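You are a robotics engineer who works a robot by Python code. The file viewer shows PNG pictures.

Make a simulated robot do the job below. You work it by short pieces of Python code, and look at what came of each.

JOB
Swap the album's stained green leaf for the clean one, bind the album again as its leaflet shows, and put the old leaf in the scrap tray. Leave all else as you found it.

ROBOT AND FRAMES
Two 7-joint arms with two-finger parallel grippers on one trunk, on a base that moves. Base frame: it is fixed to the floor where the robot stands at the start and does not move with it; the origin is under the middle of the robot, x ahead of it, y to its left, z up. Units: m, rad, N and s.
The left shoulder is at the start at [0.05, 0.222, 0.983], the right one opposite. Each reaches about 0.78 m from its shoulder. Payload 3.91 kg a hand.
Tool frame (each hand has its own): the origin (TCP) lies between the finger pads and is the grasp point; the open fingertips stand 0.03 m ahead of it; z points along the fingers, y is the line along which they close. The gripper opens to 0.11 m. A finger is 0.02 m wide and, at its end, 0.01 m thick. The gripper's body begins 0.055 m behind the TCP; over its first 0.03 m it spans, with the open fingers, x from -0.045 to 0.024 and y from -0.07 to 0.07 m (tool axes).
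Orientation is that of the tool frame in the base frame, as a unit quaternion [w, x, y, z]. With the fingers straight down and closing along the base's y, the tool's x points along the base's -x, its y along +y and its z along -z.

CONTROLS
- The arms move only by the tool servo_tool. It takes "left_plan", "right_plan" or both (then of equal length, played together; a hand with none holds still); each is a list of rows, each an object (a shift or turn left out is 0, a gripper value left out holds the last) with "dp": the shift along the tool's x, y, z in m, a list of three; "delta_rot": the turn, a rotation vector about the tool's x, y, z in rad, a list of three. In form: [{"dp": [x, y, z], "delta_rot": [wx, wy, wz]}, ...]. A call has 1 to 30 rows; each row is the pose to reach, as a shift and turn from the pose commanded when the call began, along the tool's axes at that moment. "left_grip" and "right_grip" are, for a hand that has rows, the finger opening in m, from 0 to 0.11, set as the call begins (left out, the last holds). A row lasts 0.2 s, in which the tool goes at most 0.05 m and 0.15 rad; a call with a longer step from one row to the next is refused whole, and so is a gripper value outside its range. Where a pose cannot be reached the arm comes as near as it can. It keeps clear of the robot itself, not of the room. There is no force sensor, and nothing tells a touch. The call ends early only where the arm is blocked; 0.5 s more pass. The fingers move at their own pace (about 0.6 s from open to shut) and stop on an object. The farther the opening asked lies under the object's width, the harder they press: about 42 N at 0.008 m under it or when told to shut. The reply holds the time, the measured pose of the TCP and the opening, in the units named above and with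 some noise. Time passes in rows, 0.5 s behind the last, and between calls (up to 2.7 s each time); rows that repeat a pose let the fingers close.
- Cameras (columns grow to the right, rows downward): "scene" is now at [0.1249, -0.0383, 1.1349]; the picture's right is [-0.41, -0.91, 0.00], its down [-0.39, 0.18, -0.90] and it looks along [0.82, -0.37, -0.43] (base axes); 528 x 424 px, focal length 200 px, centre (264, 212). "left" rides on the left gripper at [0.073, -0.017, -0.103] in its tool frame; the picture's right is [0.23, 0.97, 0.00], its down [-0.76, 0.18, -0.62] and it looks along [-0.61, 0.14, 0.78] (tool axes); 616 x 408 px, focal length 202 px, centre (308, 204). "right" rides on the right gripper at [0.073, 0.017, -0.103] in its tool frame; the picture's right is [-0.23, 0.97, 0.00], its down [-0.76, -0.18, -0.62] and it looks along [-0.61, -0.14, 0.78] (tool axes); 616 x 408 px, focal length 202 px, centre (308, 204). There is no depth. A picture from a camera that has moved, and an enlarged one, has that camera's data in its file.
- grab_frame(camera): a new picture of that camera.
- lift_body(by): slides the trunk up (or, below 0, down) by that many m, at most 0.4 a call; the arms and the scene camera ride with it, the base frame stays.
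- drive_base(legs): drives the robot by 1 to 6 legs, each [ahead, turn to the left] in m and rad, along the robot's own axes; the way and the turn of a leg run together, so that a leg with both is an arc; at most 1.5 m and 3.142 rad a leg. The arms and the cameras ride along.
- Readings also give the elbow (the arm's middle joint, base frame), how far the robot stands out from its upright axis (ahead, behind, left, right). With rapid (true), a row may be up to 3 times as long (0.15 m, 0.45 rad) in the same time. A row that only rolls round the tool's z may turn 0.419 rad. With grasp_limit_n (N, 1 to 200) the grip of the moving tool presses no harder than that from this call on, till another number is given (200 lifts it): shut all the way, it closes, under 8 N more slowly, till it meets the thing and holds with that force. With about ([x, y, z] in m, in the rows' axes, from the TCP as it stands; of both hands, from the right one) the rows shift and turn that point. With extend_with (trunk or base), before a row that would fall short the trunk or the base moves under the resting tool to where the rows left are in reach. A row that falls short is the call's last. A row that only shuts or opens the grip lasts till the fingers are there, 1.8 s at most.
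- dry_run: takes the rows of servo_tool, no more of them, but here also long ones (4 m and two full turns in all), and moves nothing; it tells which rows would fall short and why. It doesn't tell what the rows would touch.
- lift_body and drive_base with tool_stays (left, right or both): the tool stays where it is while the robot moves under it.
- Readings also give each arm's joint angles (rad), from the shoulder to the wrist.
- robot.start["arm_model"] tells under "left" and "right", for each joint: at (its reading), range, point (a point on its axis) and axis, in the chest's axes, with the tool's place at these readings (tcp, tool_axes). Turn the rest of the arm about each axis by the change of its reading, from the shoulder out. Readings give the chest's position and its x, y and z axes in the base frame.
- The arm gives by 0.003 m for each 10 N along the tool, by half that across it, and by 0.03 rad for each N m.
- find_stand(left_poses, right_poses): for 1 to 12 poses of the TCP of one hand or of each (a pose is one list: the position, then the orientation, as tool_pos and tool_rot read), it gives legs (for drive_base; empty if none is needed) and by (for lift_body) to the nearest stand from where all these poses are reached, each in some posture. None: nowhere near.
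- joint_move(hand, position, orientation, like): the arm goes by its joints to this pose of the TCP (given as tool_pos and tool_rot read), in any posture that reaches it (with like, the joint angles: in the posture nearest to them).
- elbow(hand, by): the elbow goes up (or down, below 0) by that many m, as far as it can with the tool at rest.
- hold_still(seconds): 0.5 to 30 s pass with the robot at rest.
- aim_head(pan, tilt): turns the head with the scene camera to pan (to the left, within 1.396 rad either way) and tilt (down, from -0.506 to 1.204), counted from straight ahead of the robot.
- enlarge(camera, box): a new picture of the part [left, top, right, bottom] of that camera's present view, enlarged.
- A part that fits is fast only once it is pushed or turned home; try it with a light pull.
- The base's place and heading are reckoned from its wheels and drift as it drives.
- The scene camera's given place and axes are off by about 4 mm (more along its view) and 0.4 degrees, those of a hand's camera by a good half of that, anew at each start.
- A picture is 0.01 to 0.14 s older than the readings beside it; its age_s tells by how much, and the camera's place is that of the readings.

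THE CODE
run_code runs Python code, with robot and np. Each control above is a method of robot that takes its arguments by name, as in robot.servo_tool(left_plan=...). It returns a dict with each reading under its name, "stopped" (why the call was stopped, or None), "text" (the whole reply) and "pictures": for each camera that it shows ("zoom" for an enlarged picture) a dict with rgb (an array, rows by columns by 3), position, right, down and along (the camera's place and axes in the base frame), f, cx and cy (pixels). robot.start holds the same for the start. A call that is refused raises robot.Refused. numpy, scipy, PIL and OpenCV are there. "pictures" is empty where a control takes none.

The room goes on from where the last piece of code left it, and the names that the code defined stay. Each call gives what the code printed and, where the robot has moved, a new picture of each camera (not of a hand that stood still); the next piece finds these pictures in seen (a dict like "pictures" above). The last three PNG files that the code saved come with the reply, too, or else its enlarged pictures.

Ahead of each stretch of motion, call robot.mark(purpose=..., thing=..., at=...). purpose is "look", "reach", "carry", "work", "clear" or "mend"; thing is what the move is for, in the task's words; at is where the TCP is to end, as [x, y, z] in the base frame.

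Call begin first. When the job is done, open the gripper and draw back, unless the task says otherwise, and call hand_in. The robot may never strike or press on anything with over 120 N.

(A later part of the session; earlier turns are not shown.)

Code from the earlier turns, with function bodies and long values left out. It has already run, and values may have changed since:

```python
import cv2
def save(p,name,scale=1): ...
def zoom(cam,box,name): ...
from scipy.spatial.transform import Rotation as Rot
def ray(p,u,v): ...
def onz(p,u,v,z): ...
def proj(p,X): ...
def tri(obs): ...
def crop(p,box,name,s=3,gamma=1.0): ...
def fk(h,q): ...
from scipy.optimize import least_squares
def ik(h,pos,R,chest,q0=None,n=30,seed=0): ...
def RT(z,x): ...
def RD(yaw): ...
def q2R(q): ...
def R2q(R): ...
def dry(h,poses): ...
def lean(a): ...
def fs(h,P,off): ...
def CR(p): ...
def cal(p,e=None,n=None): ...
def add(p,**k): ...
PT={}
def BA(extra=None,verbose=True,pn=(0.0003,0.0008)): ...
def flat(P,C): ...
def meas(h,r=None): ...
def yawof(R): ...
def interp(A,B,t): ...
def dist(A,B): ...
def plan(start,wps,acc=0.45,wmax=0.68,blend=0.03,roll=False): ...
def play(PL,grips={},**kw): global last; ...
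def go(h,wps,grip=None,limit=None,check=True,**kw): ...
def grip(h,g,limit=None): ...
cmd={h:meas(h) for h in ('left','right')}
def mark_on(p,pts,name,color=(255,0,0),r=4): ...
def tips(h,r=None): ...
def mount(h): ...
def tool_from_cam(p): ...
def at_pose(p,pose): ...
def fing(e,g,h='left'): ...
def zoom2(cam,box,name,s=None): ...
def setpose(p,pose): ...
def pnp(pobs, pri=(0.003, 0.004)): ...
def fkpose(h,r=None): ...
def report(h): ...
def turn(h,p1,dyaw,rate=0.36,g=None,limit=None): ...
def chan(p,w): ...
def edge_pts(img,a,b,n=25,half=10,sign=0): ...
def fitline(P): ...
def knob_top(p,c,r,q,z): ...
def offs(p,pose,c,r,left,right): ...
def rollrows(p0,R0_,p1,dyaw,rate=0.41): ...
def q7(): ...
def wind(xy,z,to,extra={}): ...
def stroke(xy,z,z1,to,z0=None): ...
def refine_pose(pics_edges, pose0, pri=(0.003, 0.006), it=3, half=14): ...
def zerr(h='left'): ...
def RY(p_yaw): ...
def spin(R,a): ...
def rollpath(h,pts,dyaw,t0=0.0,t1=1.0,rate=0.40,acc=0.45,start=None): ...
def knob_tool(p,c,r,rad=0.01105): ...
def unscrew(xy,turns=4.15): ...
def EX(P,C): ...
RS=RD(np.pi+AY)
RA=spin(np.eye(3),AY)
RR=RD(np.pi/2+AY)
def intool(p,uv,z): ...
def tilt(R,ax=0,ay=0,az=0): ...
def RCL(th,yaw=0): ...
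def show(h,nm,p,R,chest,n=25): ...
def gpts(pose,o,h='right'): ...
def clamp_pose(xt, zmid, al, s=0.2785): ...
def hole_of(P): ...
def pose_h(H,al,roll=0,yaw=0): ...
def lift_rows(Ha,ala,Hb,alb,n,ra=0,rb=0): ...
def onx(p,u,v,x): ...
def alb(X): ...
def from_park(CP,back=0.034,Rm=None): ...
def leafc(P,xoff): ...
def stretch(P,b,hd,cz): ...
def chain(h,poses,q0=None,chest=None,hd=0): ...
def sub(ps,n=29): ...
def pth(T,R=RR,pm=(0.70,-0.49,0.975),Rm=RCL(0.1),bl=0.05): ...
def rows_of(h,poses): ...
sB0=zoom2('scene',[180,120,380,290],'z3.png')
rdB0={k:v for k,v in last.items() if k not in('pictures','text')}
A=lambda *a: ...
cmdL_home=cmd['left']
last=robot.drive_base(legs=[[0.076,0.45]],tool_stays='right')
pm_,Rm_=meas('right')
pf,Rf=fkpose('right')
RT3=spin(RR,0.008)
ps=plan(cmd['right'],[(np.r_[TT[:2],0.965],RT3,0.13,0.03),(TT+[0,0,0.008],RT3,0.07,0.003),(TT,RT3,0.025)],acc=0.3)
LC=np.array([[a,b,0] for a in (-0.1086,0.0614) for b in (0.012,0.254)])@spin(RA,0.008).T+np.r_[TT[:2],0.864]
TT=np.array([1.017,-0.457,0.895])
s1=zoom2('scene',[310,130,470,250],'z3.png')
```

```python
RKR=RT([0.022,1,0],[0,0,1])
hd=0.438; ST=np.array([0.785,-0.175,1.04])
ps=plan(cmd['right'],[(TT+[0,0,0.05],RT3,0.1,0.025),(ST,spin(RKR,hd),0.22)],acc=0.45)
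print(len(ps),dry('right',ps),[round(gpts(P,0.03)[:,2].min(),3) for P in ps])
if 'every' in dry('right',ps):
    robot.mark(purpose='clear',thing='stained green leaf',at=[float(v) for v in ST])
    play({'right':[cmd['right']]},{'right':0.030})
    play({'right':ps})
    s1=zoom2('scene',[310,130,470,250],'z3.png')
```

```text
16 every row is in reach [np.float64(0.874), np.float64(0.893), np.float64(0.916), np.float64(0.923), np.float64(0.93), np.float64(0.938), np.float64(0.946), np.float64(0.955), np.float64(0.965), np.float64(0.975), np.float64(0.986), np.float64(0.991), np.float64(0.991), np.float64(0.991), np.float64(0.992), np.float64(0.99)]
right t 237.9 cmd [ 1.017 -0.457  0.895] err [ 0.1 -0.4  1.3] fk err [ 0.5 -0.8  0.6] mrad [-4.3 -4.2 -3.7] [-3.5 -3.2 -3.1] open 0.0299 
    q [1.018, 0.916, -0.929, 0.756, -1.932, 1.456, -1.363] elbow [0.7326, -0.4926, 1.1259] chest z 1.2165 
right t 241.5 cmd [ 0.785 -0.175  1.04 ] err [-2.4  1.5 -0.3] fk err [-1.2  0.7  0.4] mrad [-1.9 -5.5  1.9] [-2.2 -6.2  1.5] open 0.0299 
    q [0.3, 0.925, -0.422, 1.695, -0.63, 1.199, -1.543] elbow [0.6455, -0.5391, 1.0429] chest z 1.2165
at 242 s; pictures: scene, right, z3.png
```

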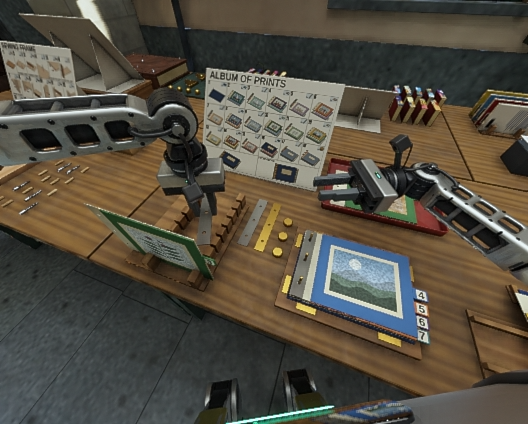

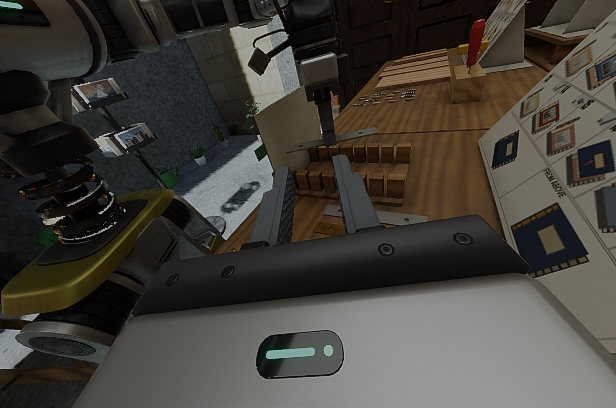

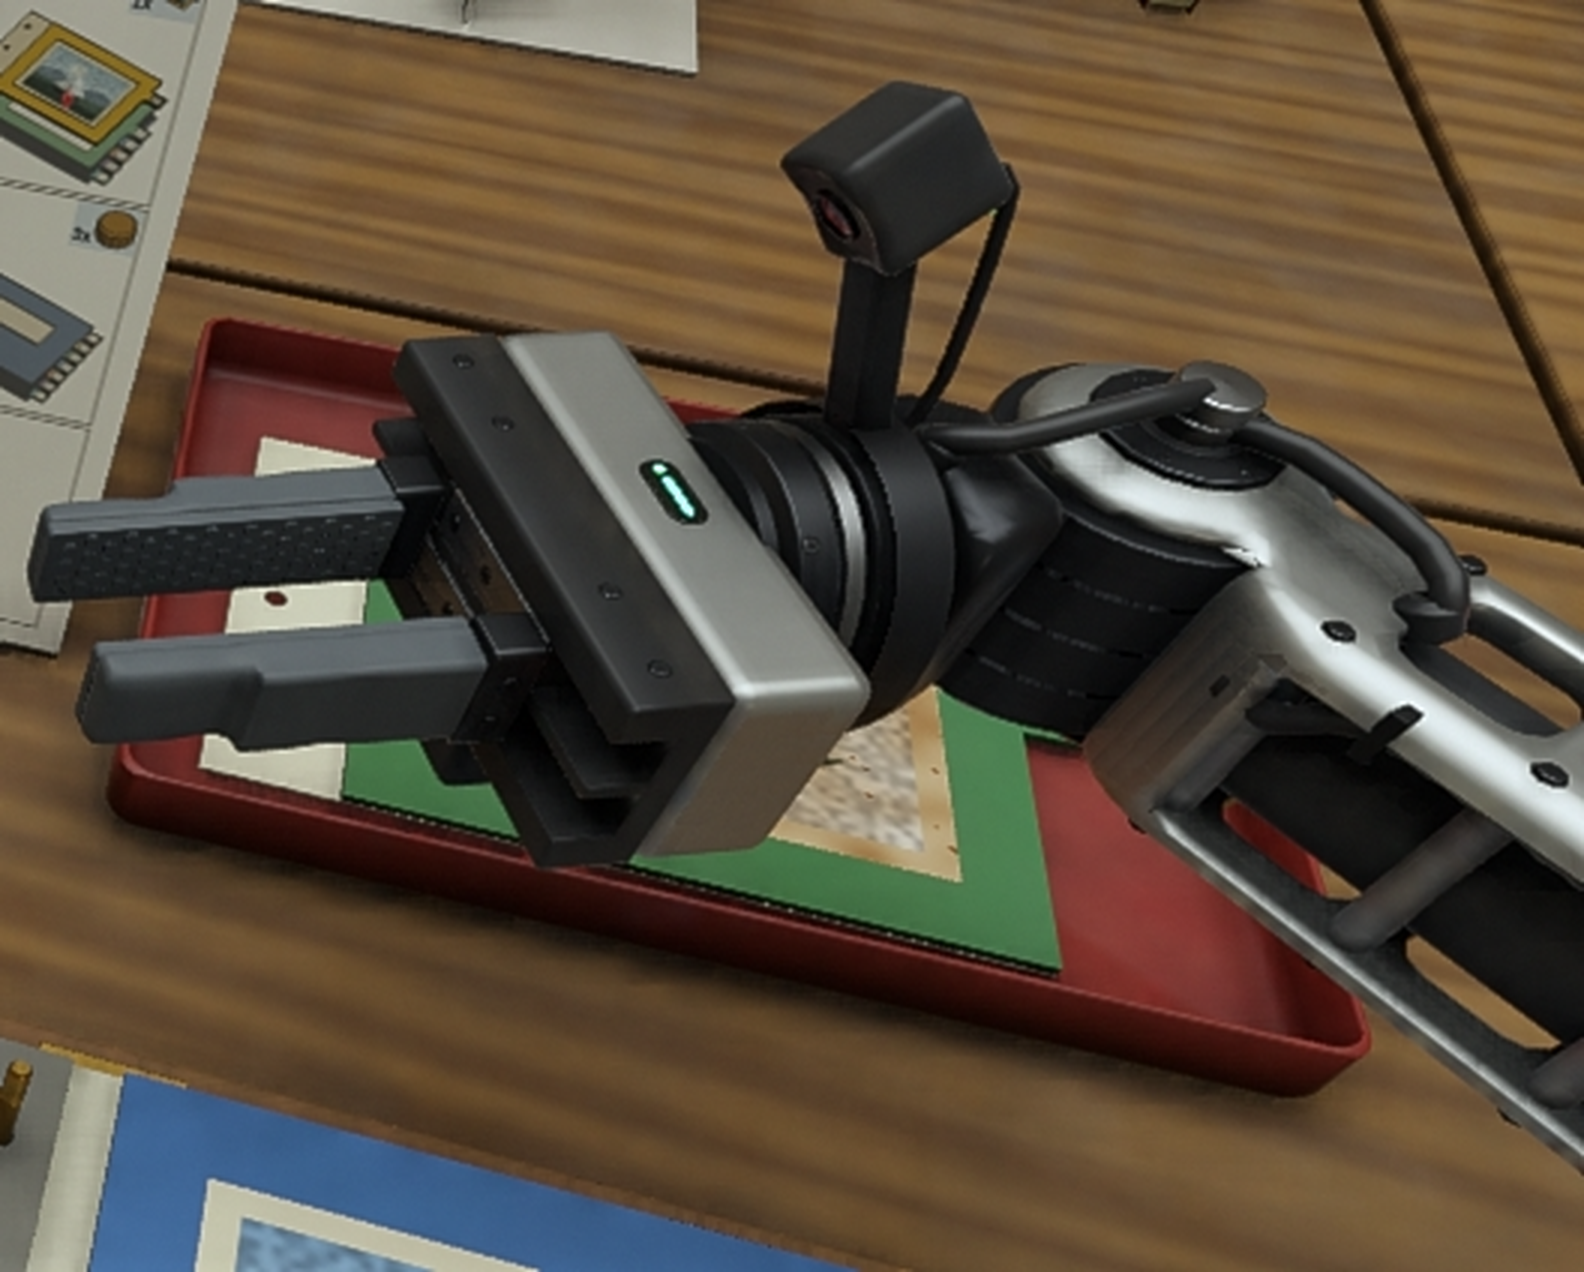

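```python
def basepose(r): 
    C=np.array(r['chest axes']); return np.array(r['chest position']),np.arctan2(C[0][1],C[0][0])
rdB1={k:v for k,v in last.items() if k not in('pictures','text')}; cmdR1=cmd['right']
robot.mark(purpose='reach',thing='clean green leaf (tab 3)',at=[0.586,-0.009,0.978])
last=robot.drive_base(legs=[[-0.076,-0.45]])
print(last['text'])
print(basepose(rdB0),basepose(rdB1),basepose(last))
cmd['left']=cmdL_home
yB2=zoom2('left',[150,20,420,199],'z1.png')
sB2=zoom2('scene',[180,120,380,290],'z3.png')
```

```text
time: 243.4
left_tool_pos: [0.6981, -0.1115, 0.9931]
left_tool_rot: [0.0, 0.007, 1.0, 0.0]
left_opening: 0.027
left_joint angles: [1.557, 0.508, -1.658, 1.758, -1.599, 1.48, -1.908]
left_elbow: [0.5885, 0.1555, 1.2131]
right_tool_pos: [0.672, -0.3783, 1.0406]
right_tool_rot: [-0.494, 0.505, 0.498, 0.504]
right_opening: 0.0299
right_joint angles: [0.3, 0.925, -0.422, 1.691, -0.63, 1.203, -1.543]
right_elbow: [0.3937, -0.6499, 1.0435]
trunk travel left (down, up): [-0.458, 0.024]
robot x, y, heading: [0.2692, -0.1953, 0.004]
stands out: [0.474, 0.293, 0.408, 0.527]
chest position: [0.2685, -0.1966, 1.2151]
chest axes: [[1.0, 0.0029, 0.0002], [-0.0029, 1.0, 0.0001], [-0.0002, -0.0001, 1.0]]
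head pan, tilt: [-0.119, 0.88]
(array([ 0.2704, -0.1947,  1.2156]), np.float64(-0.0033999868987575365)) (array([ 0.3423, -0.1811,  1.2165]), np.float64(0.43873552309821556)) (array([ 0.2685, -0.1966,  1.2151]), np.float64(0.0028999918703743553))
at 243 s; pictures: scene, right, left, z1.png, z3.png
```

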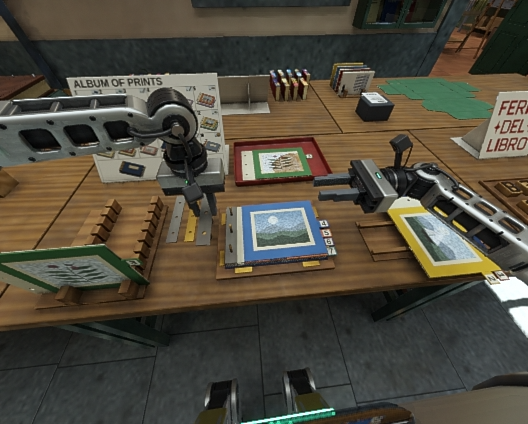

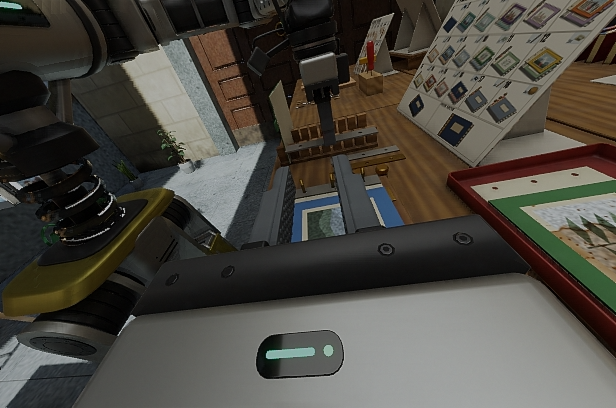

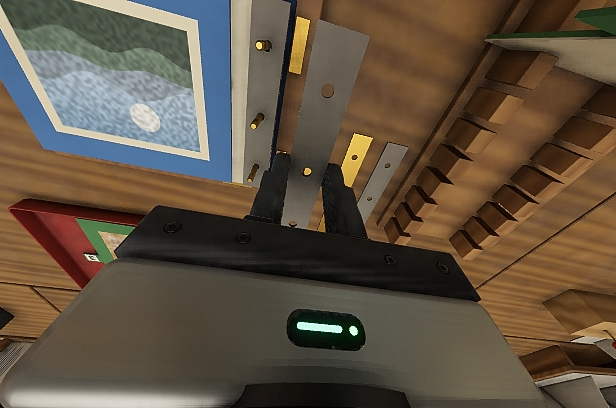

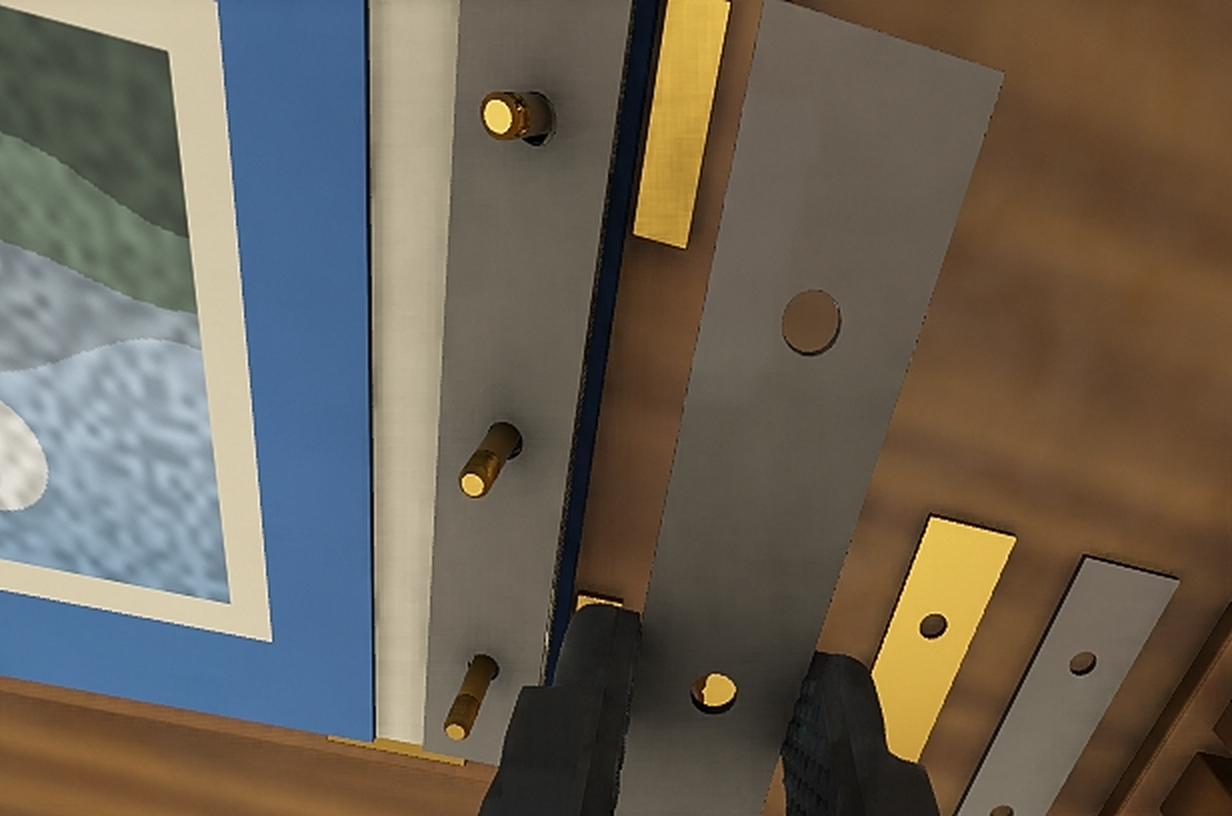

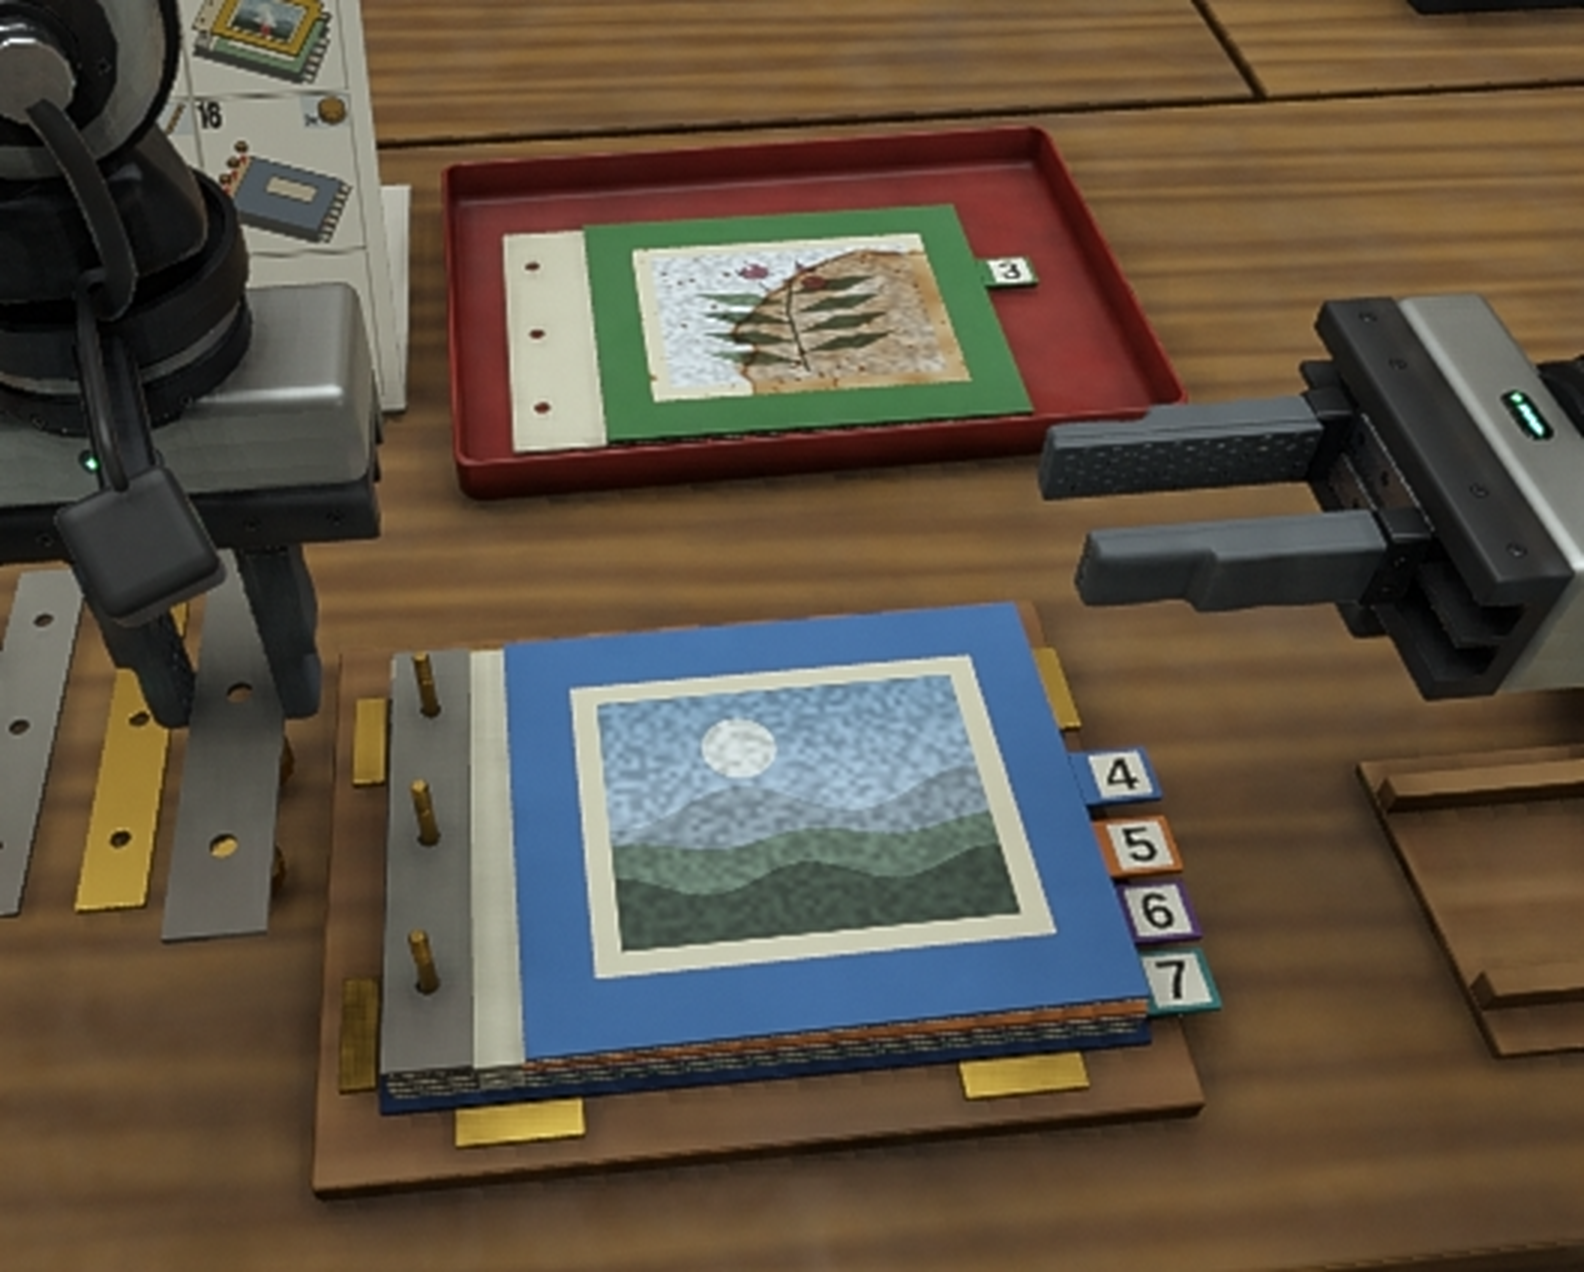

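```python
g0=cv2.cvtColor(sB0['rgb'],cv2.COLOR_RGB2GRAY); g2=cv2.cvtColor(sB2['rgb'],cv2.COLOR_RGB2GRAY)
pz=[((456,1149),.874),((585,1136),.874),((340,1094),.874),((352,787),.874),((355,701),.874),((970,1098),.874),((1088,1087),.874),((596,981),.893),((1056,932),.893),((570,691),.893),((969,657),.893),((1120,772),.893),((1170,980),.88),((315,1195),.865),((1203,1105),.865),((443,168),.883),((1037,128),.883),((460,495),.862),((1385,795),.878),((1485,990),.878),((118,840),.863),((80,910),.863),((740,750),.893)]
p_0=np.array([p for p,z in pz],np.float32)
n0=((g0-cv2.GaussianBlur(g0.astype(np.float32),(0,0),25))*1.5+128).clip(0,255).astype(np.uint8); n2=((g2-cv2.GaussianBlur(g2.astype(np.float32),(0,0),25))*1.5+128).clip(0,255).astype(np.uint8)
p_2,st,er=cv2.calcOpticalFlowPyrLK(n0,n2,p_0,None,winSize=(61,61),maxLevel=1)
X=[onz(cal(sB0),*p,z) for p,z in pz]
B0=np.array([0.269,-0.195,0])
def moved(p,x):
    Rz=Rot.from_rotvec([0,0,x[2]]).as_matrix(); q=dict(p); q['position']=B0+Rz@(np.array(p['position'])-B0)+[x[0],x[1],0]
    for k in('right','down','along'): q[k]=Rz@np.array(p[k])
    return q
def fit(p):
    s=least_squares(lambda x:np.concatenate([proj(cal(moved(p,x)),Xi)-uv for Xi,uv in zip(X,p_2)]),np.zeros(3),x_scale=0.001,loss='soft_l1'); return s.x,np.sqrt(np.mean(s.fun**2))
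DB,e1=fit(sB0); TO,e2=fit(sB2)
print('true base change',np.round(DB,5),e1,' odometry->album',np.round(TO,5),e2)
PL2,x,r=pnp([(yB2,PT['p1'],A(497,116)),(yB2,PT['p2'],A(472,483)),(yB2,PT['p3'],A(456.5,731)),(yB2,PT['bLb'],A(685,249)),(yB2,PT['bLc'],A(623,599))]); print(np.round(x,4),r)
```

```text
true base change [-0.0006 -0.001   0.003 ] 8.315145692498518  odometry->album [-0.0007  0.0003 -0.0032] 8.305016280837105
[-0.0022  0.0006  0.0001 -0.0026 -0.0046 -0.0003] 1.136400328785292
at 243 s; pictures: none, as the robot has not moved
```

```python
def xf(P,x):
    Rz=Rot.from_rotvec([0,0,x[2]]).as_matrix(); return B0+Rz@(np.array(P[0])-B0)+[x[0],x[1],0],Rz@P[1]
cmd['left']=xf(cmdL_home,DB*[1,1,0.8])
if '_meas0' not in globals(): _meas0,_fkpose0,_zoom2=meas,fkpose,zoom2
meas=lambda h,r=None: xf(_meas0(h,r),TO)
fkpose=lambda h,r=None: xf(_fkpose0(h,r),TO)
def zoom2(cam,box,name,s=None):
    p=_zoom2(cam,box,name,s)
    return moved(p,TO) if cam=='scene' else p
# the right hand: same offset between reading and command as before the drive
pa,Ra=_fkpose0('right',rdB1); pb,Rb=fkpose('right'); Rd=Rb@Ra.T; yaw=Rot.from_matrix(Rd).as_rotvec()[2]; print(yaw)
pa=0.5*(pa+_meas0('right',rdB1)[0]); pb=0.5*(pb+meas('right')[0])
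cmd['right']=(pb+spin(np.eye(3),yaw)@(cmdR1[0]-pa),spin(cmdR1[1],yaw)); cmd['right'][0][2]=cmdR1[0][2]
report('right'); report('left')
RKR=RT([0.022,1,0],[-0.004,0,1])
GK=np.array([0.5853,-0.0108,0.9790]); PREK=GK-RKR[:,2]*0.034
WAIT=np.array([0.815,-0.03,1.05])
pl=plan(cmd['left'],[(WAIT,RS,0.2)])
pr=plan(cmd['right'],[((0.60,-0.16,0.995),RKR,0.2,0.05),(PREK,RKR,0.12)])
print(len(pl),len(pr),dry('left',pl),dry('right',pr+[(GK,RKR),(GK+[0,0,0.05],RKR)]))
for i in range(max(len(pl),len(pr))):
    a=gpts(pl[min(i,len(pl)-1)],0.028,'left'); a=np.r_[a,pl[min(i,len(pl)-1)][0]+np.array([[-0.085,0,-0.03]])]; b=gpts(pr[min(i,len(pr)-1)],0.02)
    print(i,round(np.linalg.norm(a[:,None]-b[None],axis=2).min(),3),end='; ')
```

```text
-0.4382616529084954
right t 243.4 cmd [ 0.6718 -0.3808  1.04  ] err [-1.   1.5  0.6] fk err [-1.2  2.1 -1.8] mrad [-5.  -2.9  2.1] [-5.3 -2.6  1.5] open 0.0299 
    q [0.3, 0.925, -0.422, 1.691, -0.63, 1.203, -1.543] elbow [0.3937, -0.6499, 1.0435] chest z 1.2151 
left t 243.4 cmd [ 0.6992 -0.112   0.995 ] err [-1.5 -0.6 -1.9] fk err [-2.9 -1.2 -1.7] mrad [0.  0.  0.2] [-1.1  0.8 -1. ] open 0.027 
    q [1.557, 0.508, -1.658, 1.758, -1.599, 1.48, -1.908] elbow [0.5885, 0.1555, 1.2131] chest z 1.2151 
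7 13 every row is in reach every row is in reach
0 0.166; 1 0.155; 2 0.148; 3 0.155; 4 0.173; 5 0.169; 6 0.154; 7 0.14; 8 0.13; 9 0.125; 10 0.124; 11 0.111; 12 0.106;
at 243 s; pictures: scene
```

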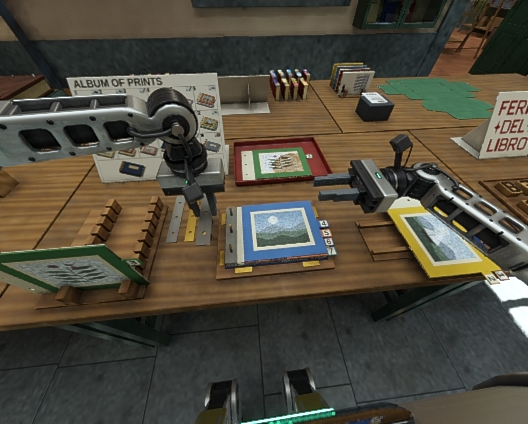

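```python
GK=np.array([0.5853,-0.0110,0.9812]); PREK=GK-RKR[:,2]*0.034
pr=plan(cmd['right'],[((0.60,-0.16,0.998),RKR,0.2,0.05),(PREK,RKR,0.12)])
robot.mark(purpose='reach',thing='clean green leaf (tab 3)',at=[float(v) for v in GK])
play({'left':pl,'right':pr},{'right':0.02})
r1=zoom2('right',[230,20,410,200],'z2.png')
s1=zoom2('scene',[90,200,250,320],'z3.png')
```

```text
left t 246.4 cmd [ 0.815 -0.03   1.05 ] err [-2.4 -0.9 -0.6] fk err [-2.5 -1.  -2.1] mrad [0.  0.  2.6] [0.  1.5 1.8] open 0.027 
    q [1.632, 0.499, -1.597, 1.248, -1.52, 1.592, -2.41] elbow [0.5904, 0.1505, 1.2329] chest z 1.2151 
right t 246.4 cmd [ 0.5846 -0.045   0.9812] err [-1.8  2.7 -2.3] fk err [-1.9  2.7 -3.4] mrad [-3.9  2.   0.8] [-4.9  2.7  0.4] open 0.0198 
    q [0.422, 0.291, -1.091, 1.787, -1.379, 0.452, -1.222] elbow [0.449, -0.4886, 0.957] chest z 1.2151
at 246 s; pictures: scene, right, left, z2.png, z3.png
```

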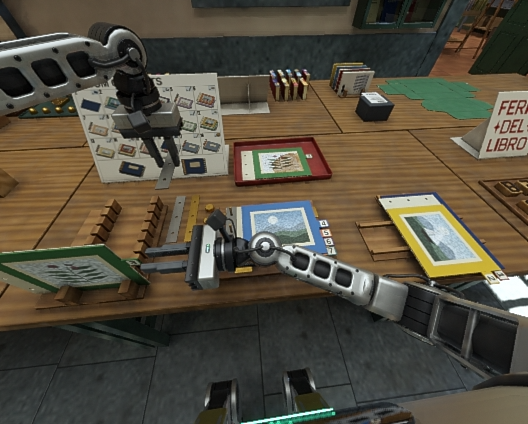

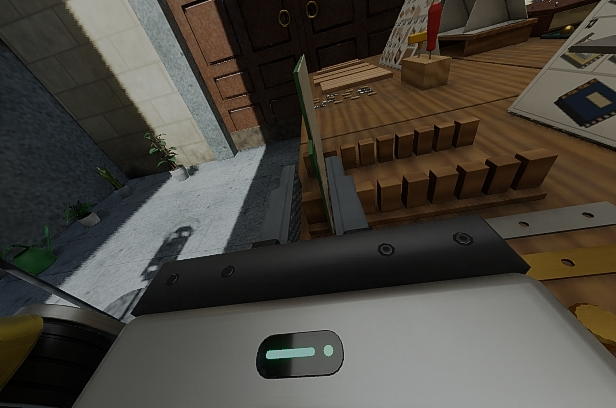

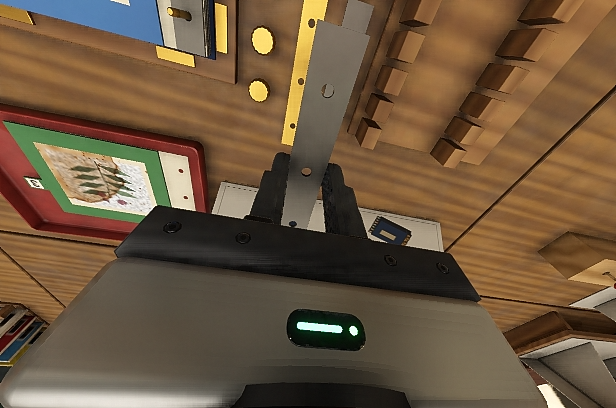

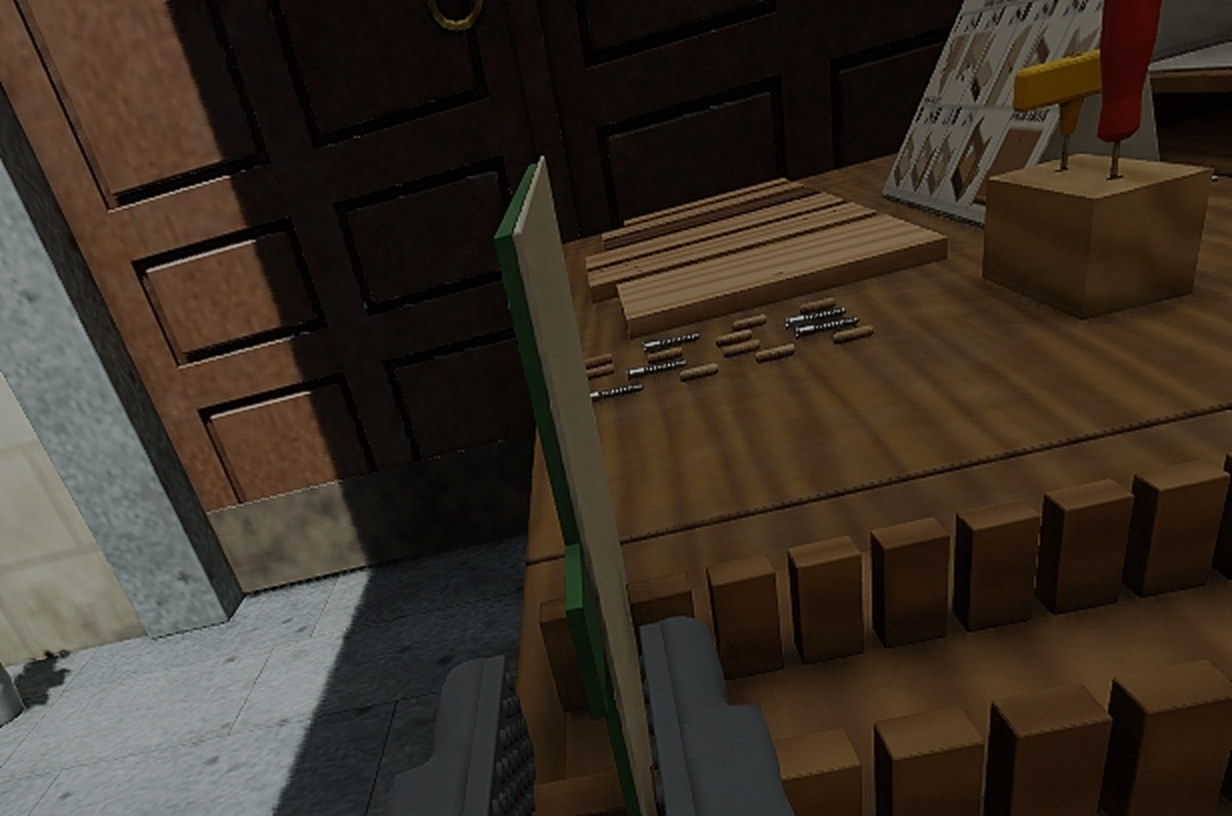

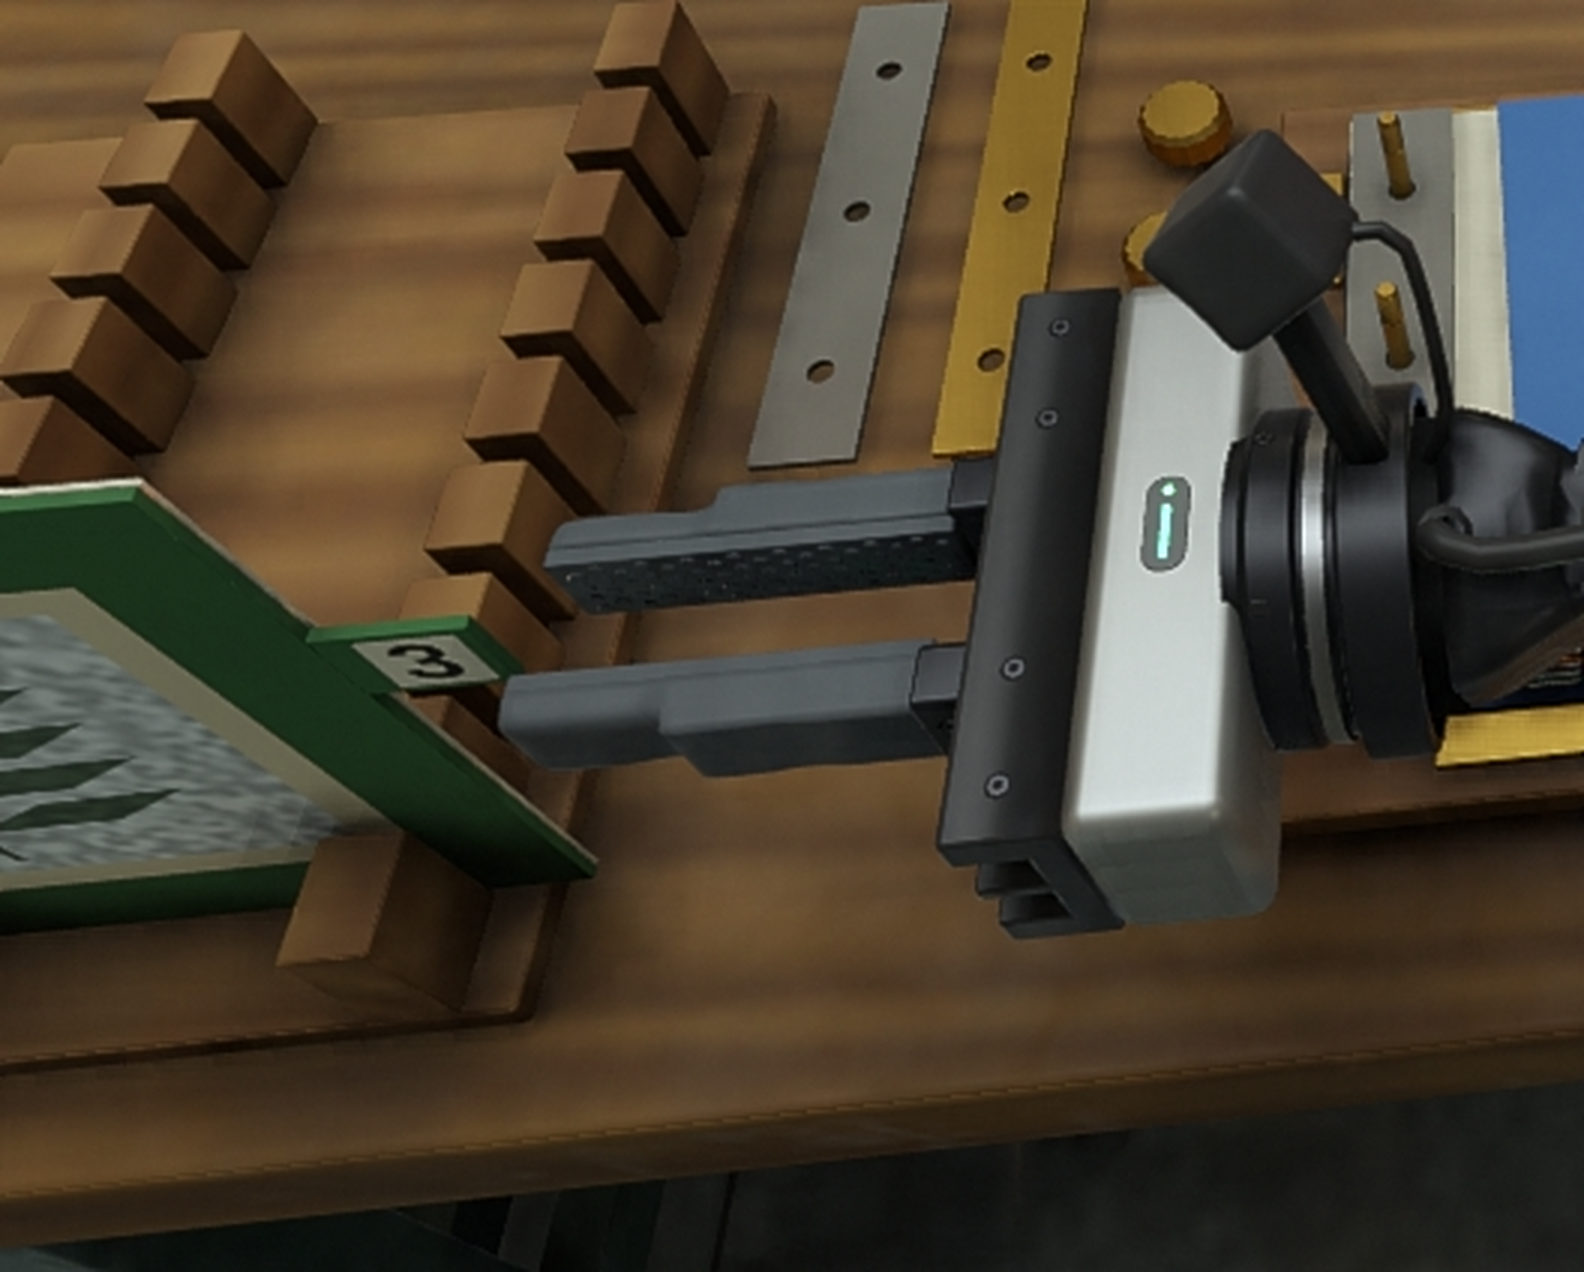

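```python
r2=zoom2('right',[285,125,345,185],'z1.png')
r3=zoom2('right',[275,45,335,105],'z2.png')
```

```text
at 246 s; pictures: z1.png, z2.png
```

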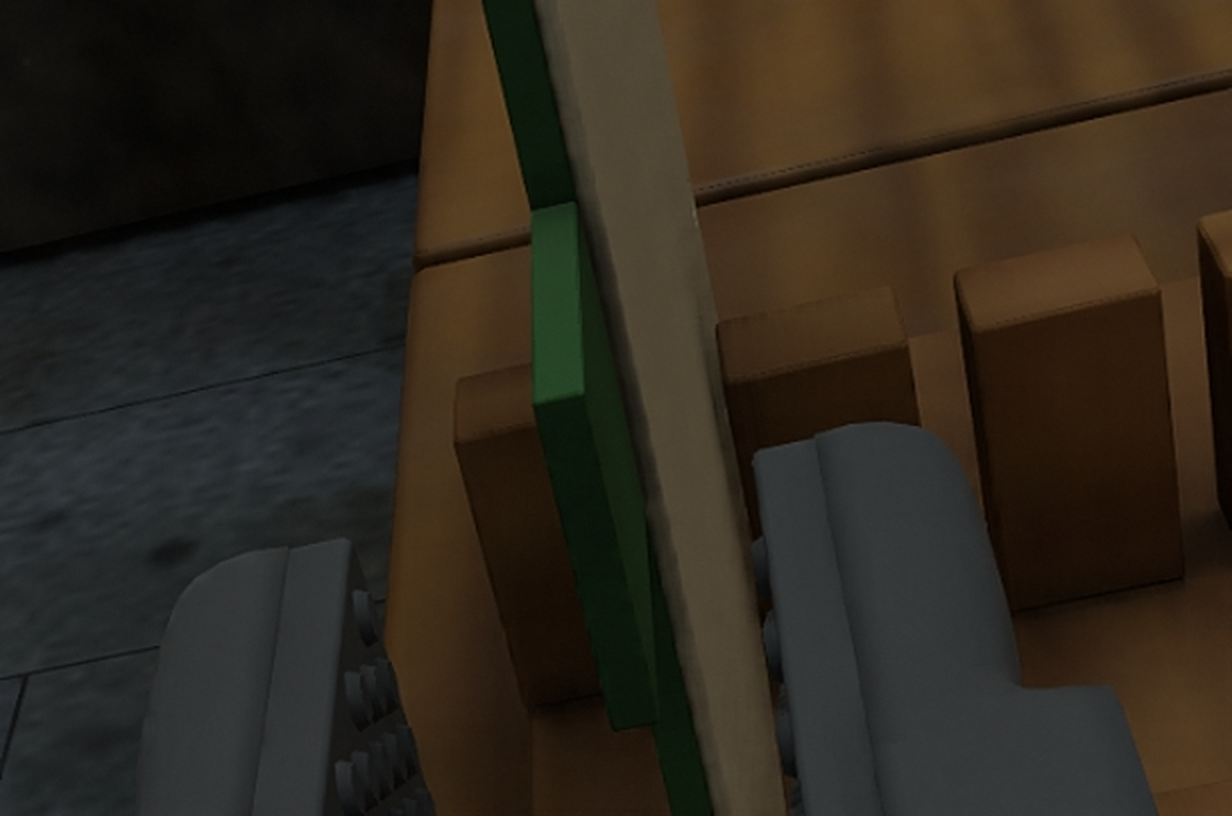

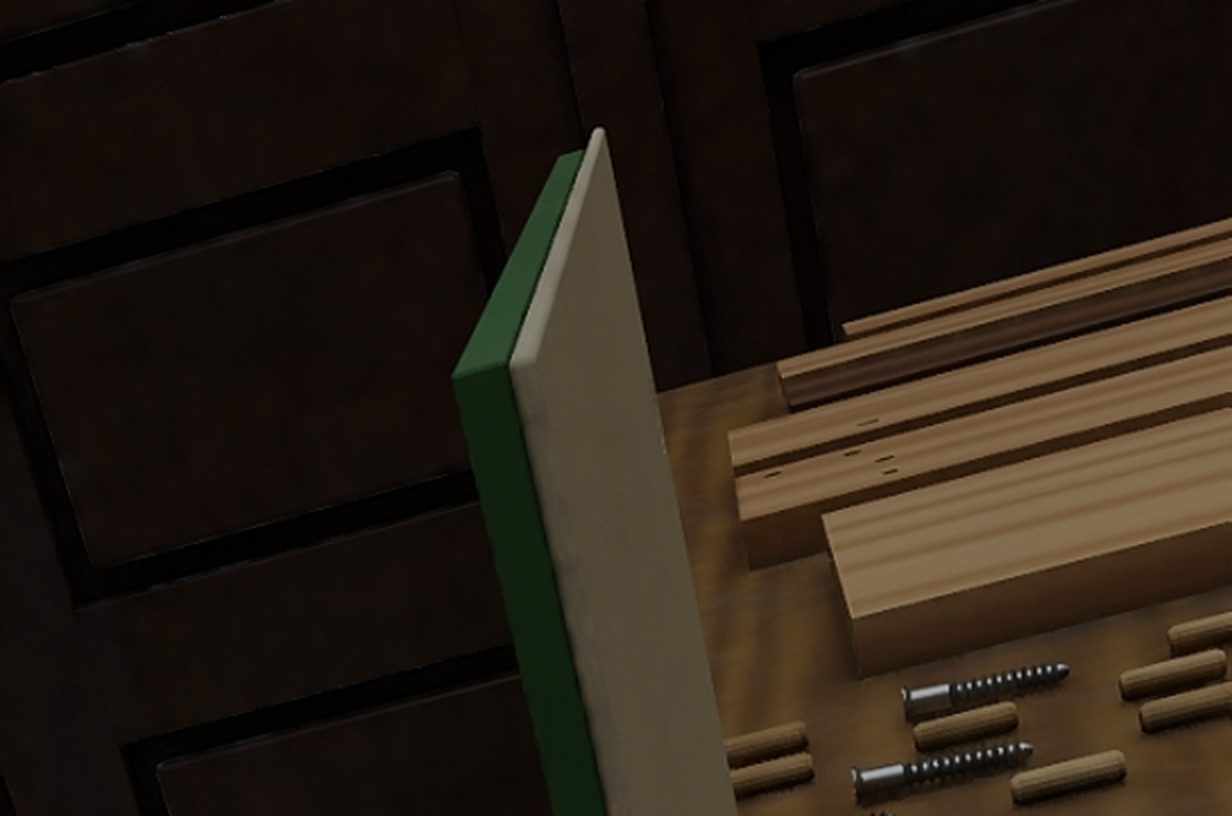

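```python
def fitleaf(obs,P,x0,pri=None):
    # leaf axes = tool axes when rightly held; origin: tab centre line at the fore-edge, mid-thickness of the tab
    def f(x):
        Rl=Rot.from_rotvec(x[3:]).as_matrix()
        r=np.concatenate([proj(cal(p),P[0]+P[1]@(x[:3]+Rl@np.array(X)))-uv for p,X,uv in obs])/2
        return r if pri is None else np.r_[r,(x-x0)/pri]
    s=least_squares(f,x0,x_scale=0.001); return s.x,np.round(s.fun[:2*len(obs)]*2,1)
obs=[(r2,(0.011,-0.0015,0),(531,210)),(r2,(0.011,0.0015,0),(576,202)),(r2,(0.011,-0.0015,-0.027),(533,405)),(r2,(0.011,0.0015,-0.027),(583,395)),(r2,(-0.011,-0.0015,-0.027),(610,731)),
(r3,(0.0614,-0.0015,0),(452,376)),(r3,(0.0614,0.0029,0),(533,358)),(r3,(0.0614,-0.0015,0.2),(560,155)),(r3,(0.0614,0.0029,0.242),(604,126))]
x,res=fitleaf(obs,cmd['right'],np.array([0,0,0.07,0,0,0.])); print(np.round(x,4),res)
```

```text
[-0.0005  0.0005  0.0675  0.0007  0.0054  0.0053] [-1.2  4.7  0.4  2.4 -2.  -3.5  0.9 -4.8  1.2  2.3 -0.3  2.5  0.9 -2.
 -0.7 -0.   0.6 -1.3]
at 246 s; pictures: none, as the robot has not moved
```

```python
RG=cmd['right'][1]@Rot.from_rotvec(x[3:]).as_matrix()
O=cmd['right'][0]+cmd['right'][1]@x[:3]
GK=O+RG@np.array([0.0023,0,-0.036]); print(GK)
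go('right',[(GK,RG,0.05)])
play({'right':[cmd['right']]},{'right':0.0},grasp_limit_n=200)
ra=zoom2('right',[230,20,410,200],'z3.png')
robot.mark(purpose='carry',thing='clean green leaf',at=[0.708,-0.423,0.94])
go('right',[(GK+[0,0,0.02],RG,0.04)])
r1=zoom2('right',[230,20,410,200],'z2.png')
s1=zoom2('scene',[0,220,170,330],'z1.png')
```

```text
[ 0.5858 -0.0135  0.9828]
right t 247.5 cmd [ 0.5858 -0.0135  0.9828] err [ 0.3  2.  -2.7] fk err [-1.1  1.9 -3.4] mrad [-11.5  -3.1   2.1] [-9.3 -3.8  0.4] open 0.0198 
    q [0.459, 0.202, -1.129, 1.712, -1.422, 0.422, -1.189] elbow [0.4577, -0.4604, 0.9559] chest z 1.2151 
right t 248.0 cmd [ 0.5858 -0.0135  0.9828] err [ 0.2  2.1 -3.1] fk err [-1.3  1.7 -4.3] mrad [-2.5 -4.2 -0.9] [-3.2 -3.9  1.5] open 0.0022 
    q [0.449, 0.199, -1.121, 1.707, -1.405, 0.429, -1.215] elbow [0.4563, -0.4592, 0.9533] chest z 1.2151 
right t 249.0 cmd [ 0.5858 -0.0135  1.0028] err [-0.7  1.4 -3.2] fk err [-1.5  1.4 -4.2] mrad [-9.5 -3.1  0.1] [-9.9 -3.8  1.8] open 0.0022 
    q [0.529, 0.227, -1.175, 1.765, -1.48, 0.374, -1.054] elbow [0.4751, -0.4657, 0.9683] chest z 1.2149
at 249 s; pictures: scene, right, z3.png, z2.png, z1.png
```

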